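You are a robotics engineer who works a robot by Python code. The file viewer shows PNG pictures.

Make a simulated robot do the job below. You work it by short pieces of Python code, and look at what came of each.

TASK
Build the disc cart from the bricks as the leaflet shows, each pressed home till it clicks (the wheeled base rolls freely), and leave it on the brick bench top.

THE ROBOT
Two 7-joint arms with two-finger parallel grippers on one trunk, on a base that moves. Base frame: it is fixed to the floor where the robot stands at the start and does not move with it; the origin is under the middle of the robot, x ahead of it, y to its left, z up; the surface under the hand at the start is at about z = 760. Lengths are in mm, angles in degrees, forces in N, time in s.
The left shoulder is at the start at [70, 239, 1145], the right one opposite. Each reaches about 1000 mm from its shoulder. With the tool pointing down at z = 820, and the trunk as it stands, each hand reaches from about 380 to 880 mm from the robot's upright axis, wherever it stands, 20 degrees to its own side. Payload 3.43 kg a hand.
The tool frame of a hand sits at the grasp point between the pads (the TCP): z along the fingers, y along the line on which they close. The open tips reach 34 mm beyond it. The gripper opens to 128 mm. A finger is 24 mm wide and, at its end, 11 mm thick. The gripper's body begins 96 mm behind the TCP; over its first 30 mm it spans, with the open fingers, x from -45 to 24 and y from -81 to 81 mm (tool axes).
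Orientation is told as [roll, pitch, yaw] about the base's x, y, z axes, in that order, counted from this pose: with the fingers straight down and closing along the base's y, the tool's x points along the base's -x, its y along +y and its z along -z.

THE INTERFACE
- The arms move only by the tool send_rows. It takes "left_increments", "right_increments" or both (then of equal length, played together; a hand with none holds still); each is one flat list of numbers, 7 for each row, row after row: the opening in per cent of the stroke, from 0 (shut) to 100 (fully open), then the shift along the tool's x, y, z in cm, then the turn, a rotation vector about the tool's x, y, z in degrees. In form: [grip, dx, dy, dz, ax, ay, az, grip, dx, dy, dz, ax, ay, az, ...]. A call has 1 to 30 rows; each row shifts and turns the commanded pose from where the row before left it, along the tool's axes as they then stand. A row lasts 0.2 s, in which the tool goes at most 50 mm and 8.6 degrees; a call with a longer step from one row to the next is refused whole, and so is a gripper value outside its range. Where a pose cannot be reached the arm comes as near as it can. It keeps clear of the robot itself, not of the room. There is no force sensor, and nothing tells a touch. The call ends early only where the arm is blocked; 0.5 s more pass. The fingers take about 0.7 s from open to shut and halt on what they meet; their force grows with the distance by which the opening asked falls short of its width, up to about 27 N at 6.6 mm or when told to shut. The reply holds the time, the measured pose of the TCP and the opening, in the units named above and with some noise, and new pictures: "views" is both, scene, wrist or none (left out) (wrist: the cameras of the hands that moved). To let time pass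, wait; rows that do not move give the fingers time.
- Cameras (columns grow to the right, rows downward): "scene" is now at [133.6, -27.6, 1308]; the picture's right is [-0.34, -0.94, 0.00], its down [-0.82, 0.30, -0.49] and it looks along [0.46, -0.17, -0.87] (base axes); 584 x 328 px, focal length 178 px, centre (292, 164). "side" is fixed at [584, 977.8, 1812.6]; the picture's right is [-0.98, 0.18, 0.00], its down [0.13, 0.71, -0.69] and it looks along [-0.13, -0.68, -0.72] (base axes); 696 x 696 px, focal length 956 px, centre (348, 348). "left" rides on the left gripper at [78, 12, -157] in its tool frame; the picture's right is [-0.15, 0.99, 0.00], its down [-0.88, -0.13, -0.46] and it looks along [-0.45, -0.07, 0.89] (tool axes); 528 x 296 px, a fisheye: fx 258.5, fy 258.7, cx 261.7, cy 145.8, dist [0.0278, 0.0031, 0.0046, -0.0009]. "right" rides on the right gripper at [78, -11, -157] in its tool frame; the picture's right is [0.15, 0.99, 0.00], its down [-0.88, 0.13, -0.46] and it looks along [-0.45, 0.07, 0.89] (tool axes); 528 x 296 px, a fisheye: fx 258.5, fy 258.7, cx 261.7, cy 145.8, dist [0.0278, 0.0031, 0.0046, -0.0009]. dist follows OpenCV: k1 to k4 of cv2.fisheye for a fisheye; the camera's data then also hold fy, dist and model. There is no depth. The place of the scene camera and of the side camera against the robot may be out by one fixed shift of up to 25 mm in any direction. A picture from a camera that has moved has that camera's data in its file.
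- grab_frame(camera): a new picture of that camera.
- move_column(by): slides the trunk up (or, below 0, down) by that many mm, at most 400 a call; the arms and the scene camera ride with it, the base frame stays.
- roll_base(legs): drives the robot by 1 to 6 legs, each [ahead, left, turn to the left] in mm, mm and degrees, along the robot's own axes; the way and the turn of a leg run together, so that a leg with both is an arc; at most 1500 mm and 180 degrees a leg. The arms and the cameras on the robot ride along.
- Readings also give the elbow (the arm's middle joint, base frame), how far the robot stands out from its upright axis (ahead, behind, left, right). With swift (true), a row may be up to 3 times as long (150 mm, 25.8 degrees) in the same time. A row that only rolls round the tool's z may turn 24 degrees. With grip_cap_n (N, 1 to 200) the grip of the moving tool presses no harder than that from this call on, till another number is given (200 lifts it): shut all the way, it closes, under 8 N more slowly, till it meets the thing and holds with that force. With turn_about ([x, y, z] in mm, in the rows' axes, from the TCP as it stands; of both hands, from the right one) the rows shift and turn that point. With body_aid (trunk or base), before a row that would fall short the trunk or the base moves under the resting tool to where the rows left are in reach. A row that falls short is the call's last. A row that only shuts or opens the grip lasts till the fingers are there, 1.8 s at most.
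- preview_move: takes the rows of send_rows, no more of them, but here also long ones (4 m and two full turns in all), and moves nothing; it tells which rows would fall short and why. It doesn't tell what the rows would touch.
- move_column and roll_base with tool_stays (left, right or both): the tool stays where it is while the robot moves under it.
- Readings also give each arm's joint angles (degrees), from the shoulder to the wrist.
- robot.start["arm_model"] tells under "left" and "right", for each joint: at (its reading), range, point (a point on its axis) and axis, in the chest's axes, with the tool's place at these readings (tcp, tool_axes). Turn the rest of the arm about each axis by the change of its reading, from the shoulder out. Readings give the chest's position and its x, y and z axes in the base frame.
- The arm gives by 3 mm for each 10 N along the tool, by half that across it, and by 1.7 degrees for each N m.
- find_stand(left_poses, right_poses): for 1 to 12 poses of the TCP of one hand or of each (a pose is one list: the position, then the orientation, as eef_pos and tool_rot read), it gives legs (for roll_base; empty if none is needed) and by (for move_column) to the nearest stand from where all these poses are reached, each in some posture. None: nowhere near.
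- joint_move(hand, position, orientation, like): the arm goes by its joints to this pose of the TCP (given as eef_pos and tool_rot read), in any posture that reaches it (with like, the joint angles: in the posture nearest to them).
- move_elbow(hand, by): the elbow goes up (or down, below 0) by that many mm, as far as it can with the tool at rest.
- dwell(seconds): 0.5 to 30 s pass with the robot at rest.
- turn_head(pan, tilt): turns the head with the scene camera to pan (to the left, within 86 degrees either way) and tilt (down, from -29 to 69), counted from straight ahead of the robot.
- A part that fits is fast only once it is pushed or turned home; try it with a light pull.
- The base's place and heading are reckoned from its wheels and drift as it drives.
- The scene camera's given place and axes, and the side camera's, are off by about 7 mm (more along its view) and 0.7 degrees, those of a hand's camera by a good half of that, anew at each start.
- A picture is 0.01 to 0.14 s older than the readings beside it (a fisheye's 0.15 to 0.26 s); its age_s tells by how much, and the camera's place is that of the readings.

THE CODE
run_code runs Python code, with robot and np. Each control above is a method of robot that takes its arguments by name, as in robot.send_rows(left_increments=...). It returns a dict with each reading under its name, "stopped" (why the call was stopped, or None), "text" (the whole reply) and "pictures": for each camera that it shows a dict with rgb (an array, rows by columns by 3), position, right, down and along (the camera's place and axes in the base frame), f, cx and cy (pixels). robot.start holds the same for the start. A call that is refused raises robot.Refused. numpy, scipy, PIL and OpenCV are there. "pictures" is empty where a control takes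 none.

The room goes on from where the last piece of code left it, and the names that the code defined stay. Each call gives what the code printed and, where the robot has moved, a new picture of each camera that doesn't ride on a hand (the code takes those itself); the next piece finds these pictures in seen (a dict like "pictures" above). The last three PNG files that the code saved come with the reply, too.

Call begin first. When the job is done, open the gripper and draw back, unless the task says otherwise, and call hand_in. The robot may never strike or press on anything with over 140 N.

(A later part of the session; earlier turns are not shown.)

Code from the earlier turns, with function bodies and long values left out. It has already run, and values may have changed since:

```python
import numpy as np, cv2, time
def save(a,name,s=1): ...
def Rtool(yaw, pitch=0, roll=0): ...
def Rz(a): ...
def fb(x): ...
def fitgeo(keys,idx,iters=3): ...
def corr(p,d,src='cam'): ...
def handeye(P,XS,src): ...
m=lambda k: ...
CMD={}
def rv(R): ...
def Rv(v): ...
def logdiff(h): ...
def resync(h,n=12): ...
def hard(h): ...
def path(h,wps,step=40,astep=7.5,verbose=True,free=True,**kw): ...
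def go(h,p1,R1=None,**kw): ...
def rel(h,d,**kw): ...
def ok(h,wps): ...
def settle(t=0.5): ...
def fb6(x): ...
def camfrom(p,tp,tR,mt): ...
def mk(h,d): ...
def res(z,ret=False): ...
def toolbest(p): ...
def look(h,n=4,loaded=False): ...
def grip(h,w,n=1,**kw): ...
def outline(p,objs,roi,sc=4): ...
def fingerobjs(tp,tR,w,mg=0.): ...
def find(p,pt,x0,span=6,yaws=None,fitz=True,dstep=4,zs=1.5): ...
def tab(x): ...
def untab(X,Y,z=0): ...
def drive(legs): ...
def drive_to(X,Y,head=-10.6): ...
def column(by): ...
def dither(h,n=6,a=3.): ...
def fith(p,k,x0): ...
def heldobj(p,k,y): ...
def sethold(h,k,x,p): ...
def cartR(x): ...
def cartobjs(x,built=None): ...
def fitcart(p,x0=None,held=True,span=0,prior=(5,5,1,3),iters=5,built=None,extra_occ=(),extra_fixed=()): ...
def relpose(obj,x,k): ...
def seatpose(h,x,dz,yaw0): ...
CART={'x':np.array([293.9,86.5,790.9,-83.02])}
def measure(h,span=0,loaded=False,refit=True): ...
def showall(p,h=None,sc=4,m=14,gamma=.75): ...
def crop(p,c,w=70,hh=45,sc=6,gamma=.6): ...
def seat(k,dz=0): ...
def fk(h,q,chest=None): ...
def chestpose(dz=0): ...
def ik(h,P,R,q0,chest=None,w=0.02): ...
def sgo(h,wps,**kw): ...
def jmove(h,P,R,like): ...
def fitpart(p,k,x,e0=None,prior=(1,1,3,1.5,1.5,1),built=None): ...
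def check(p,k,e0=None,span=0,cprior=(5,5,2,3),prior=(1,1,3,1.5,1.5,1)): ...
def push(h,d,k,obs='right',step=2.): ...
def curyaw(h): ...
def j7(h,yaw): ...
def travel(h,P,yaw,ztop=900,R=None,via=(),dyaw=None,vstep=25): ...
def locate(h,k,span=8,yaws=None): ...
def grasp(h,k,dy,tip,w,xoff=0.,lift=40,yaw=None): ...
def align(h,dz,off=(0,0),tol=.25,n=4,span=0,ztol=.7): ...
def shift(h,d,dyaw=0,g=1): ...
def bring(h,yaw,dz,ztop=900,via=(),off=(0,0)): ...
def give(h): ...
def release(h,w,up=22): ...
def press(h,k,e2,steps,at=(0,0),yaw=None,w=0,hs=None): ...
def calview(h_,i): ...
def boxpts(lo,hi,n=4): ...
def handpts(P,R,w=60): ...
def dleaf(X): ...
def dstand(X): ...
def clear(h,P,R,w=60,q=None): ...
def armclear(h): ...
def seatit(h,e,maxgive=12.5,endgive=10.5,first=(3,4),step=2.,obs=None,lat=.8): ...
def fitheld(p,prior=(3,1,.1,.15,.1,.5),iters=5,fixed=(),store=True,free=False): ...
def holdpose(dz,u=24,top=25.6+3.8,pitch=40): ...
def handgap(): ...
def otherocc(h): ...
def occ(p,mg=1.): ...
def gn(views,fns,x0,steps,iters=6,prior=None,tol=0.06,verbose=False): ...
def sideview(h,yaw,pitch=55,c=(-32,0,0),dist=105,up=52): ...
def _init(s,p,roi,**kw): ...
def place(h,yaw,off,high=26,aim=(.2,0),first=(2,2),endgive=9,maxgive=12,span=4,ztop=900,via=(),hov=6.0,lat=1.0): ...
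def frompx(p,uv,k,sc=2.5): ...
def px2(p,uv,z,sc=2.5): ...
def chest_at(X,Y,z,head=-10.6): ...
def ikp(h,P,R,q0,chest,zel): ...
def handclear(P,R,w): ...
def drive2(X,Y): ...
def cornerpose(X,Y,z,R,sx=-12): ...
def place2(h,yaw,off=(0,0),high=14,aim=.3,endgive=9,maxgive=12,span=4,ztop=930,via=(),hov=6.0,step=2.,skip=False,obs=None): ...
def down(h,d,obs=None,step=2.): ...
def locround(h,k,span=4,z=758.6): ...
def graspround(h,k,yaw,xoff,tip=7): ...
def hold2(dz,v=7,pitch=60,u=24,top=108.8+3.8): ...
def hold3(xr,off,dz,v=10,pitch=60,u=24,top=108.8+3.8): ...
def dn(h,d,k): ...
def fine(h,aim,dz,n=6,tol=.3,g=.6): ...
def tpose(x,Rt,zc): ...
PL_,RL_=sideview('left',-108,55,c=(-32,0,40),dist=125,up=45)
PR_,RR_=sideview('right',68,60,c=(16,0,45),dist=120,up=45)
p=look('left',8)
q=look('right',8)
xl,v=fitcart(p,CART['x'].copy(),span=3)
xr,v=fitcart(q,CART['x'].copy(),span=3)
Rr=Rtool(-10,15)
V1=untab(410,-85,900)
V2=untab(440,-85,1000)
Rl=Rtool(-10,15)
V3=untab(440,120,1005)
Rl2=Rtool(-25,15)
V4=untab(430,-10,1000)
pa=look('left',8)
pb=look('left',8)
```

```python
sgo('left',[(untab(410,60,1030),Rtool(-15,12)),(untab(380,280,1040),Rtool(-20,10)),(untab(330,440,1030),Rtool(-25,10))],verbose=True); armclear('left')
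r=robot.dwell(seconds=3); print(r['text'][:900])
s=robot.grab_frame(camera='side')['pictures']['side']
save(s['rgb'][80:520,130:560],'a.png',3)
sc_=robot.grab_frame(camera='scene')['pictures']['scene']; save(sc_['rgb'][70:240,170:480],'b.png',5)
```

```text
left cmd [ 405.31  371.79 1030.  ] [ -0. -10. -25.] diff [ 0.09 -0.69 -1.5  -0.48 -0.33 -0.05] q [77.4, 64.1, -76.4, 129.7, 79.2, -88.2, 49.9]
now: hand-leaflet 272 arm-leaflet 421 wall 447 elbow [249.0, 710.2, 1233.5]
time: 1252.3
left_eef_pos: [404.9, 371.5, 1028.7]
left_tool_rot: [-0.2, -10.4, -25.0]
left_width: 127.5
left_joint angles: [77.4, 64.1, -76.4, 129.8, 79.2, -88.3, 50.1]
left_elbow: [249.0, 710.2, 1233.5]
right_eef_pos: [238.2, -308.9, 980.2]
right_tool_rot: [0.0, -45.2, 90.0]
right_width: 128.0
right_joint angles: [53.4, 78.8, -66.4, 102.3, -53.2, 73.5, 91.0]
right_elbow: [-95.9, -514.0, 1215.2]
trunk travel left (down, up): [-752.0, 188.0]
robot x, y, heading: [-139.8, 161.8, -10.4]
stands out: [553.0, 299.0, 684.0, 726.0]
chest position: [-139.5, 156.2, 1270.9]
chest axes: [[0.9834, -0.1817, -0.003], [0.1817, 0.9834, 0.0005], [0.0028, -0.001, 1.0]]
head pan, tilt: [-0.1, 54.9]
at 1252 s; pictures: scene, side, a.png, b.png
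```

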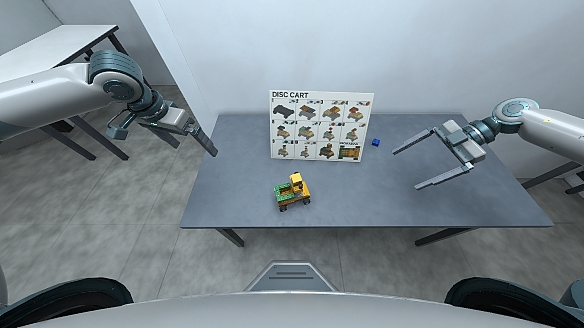

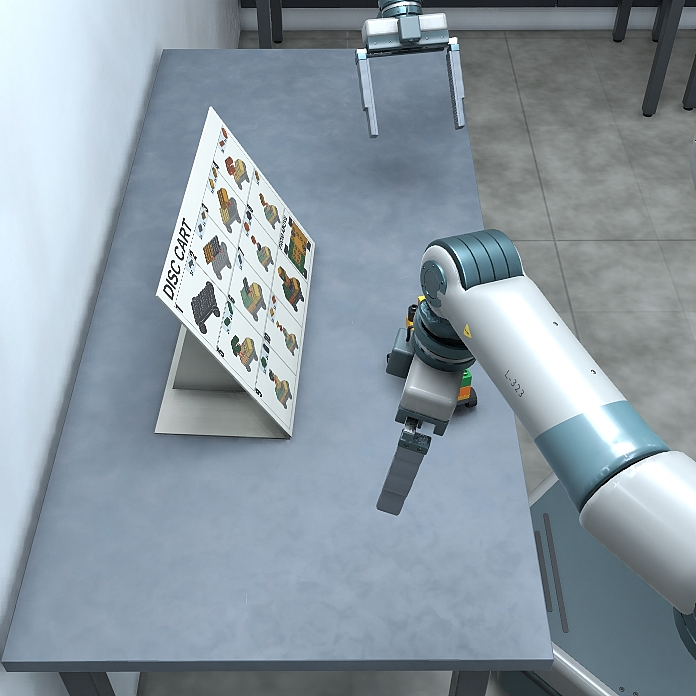

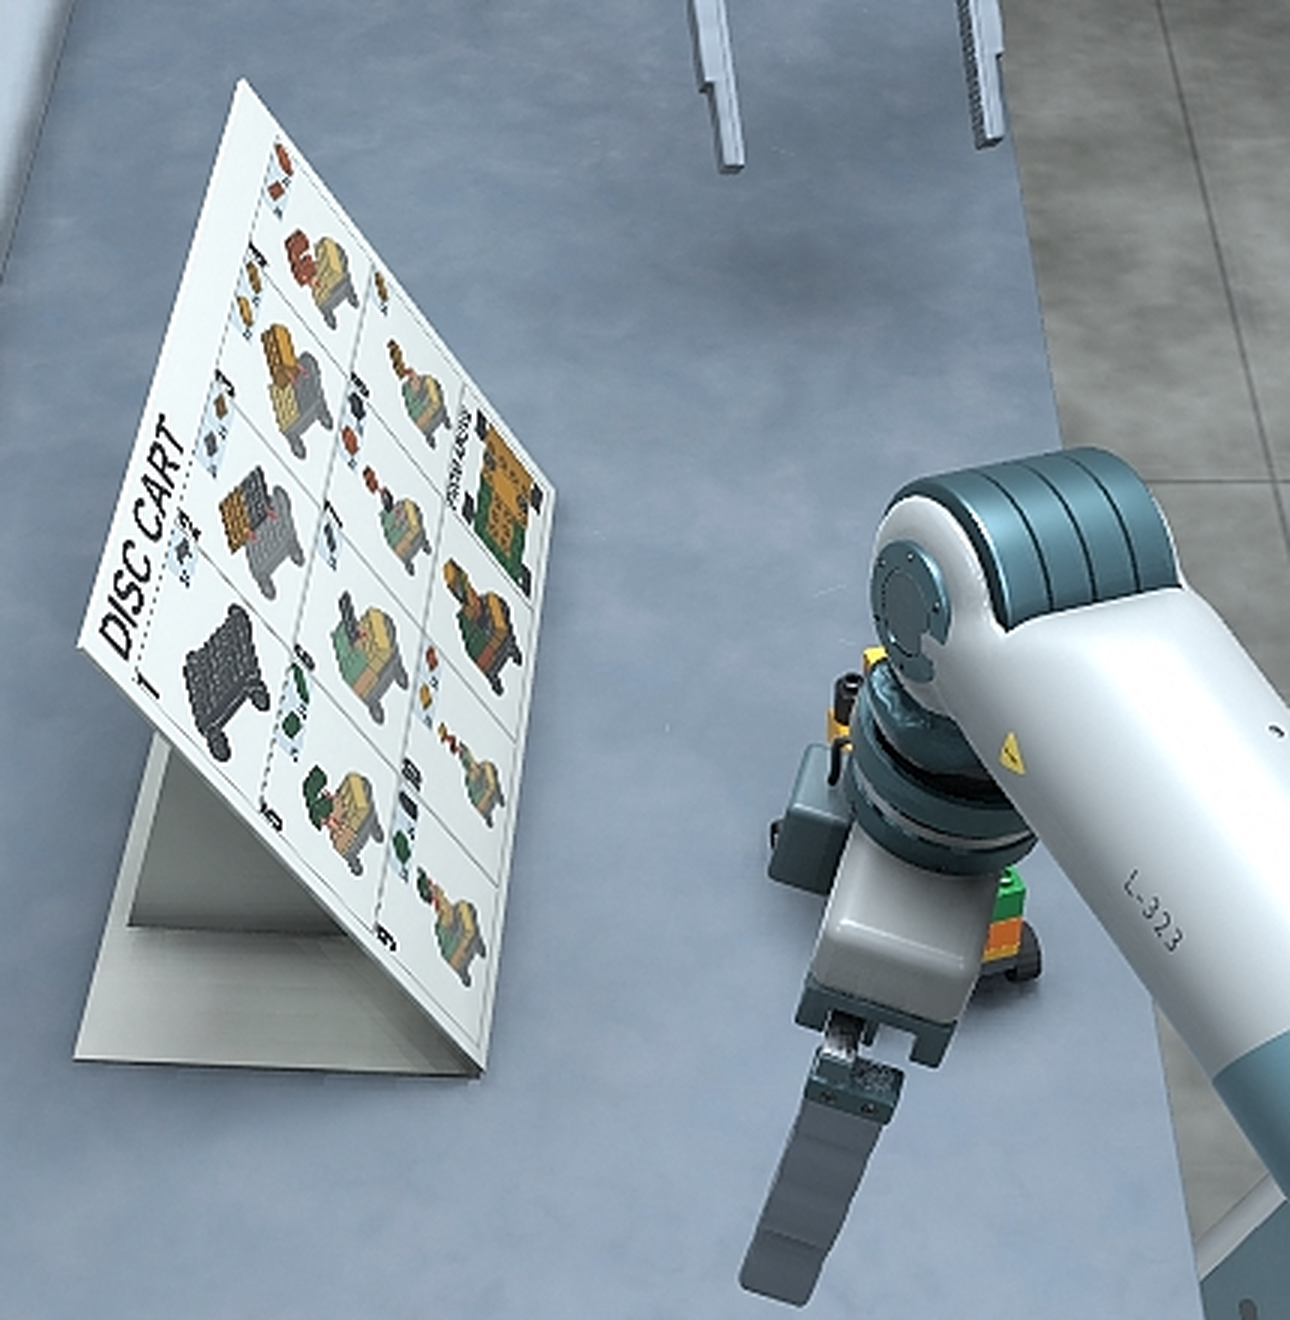

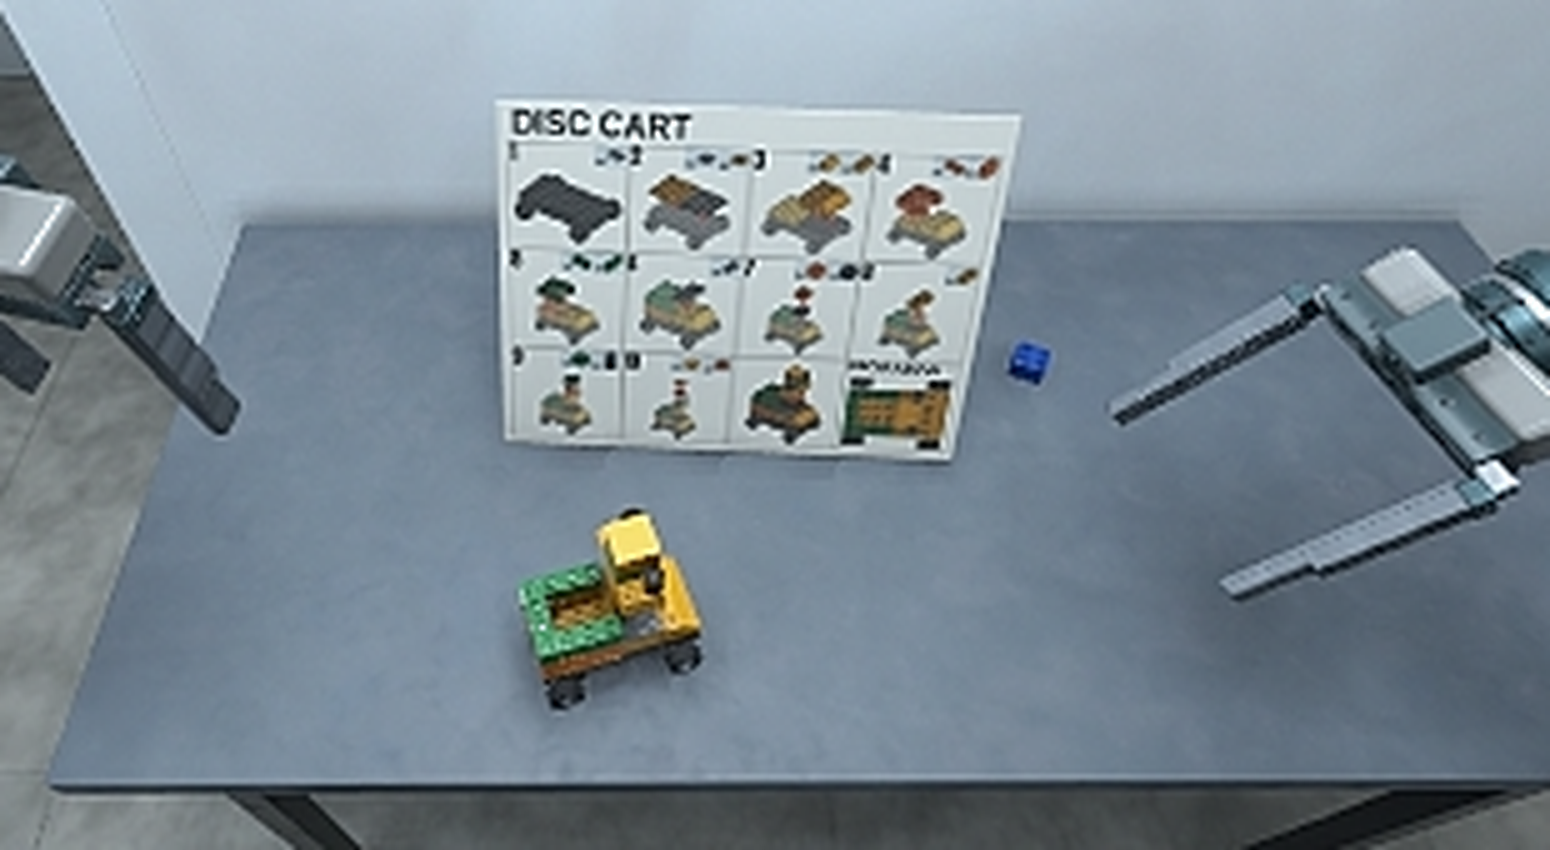

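Request:
hand_in()

```text
Handed in.
```

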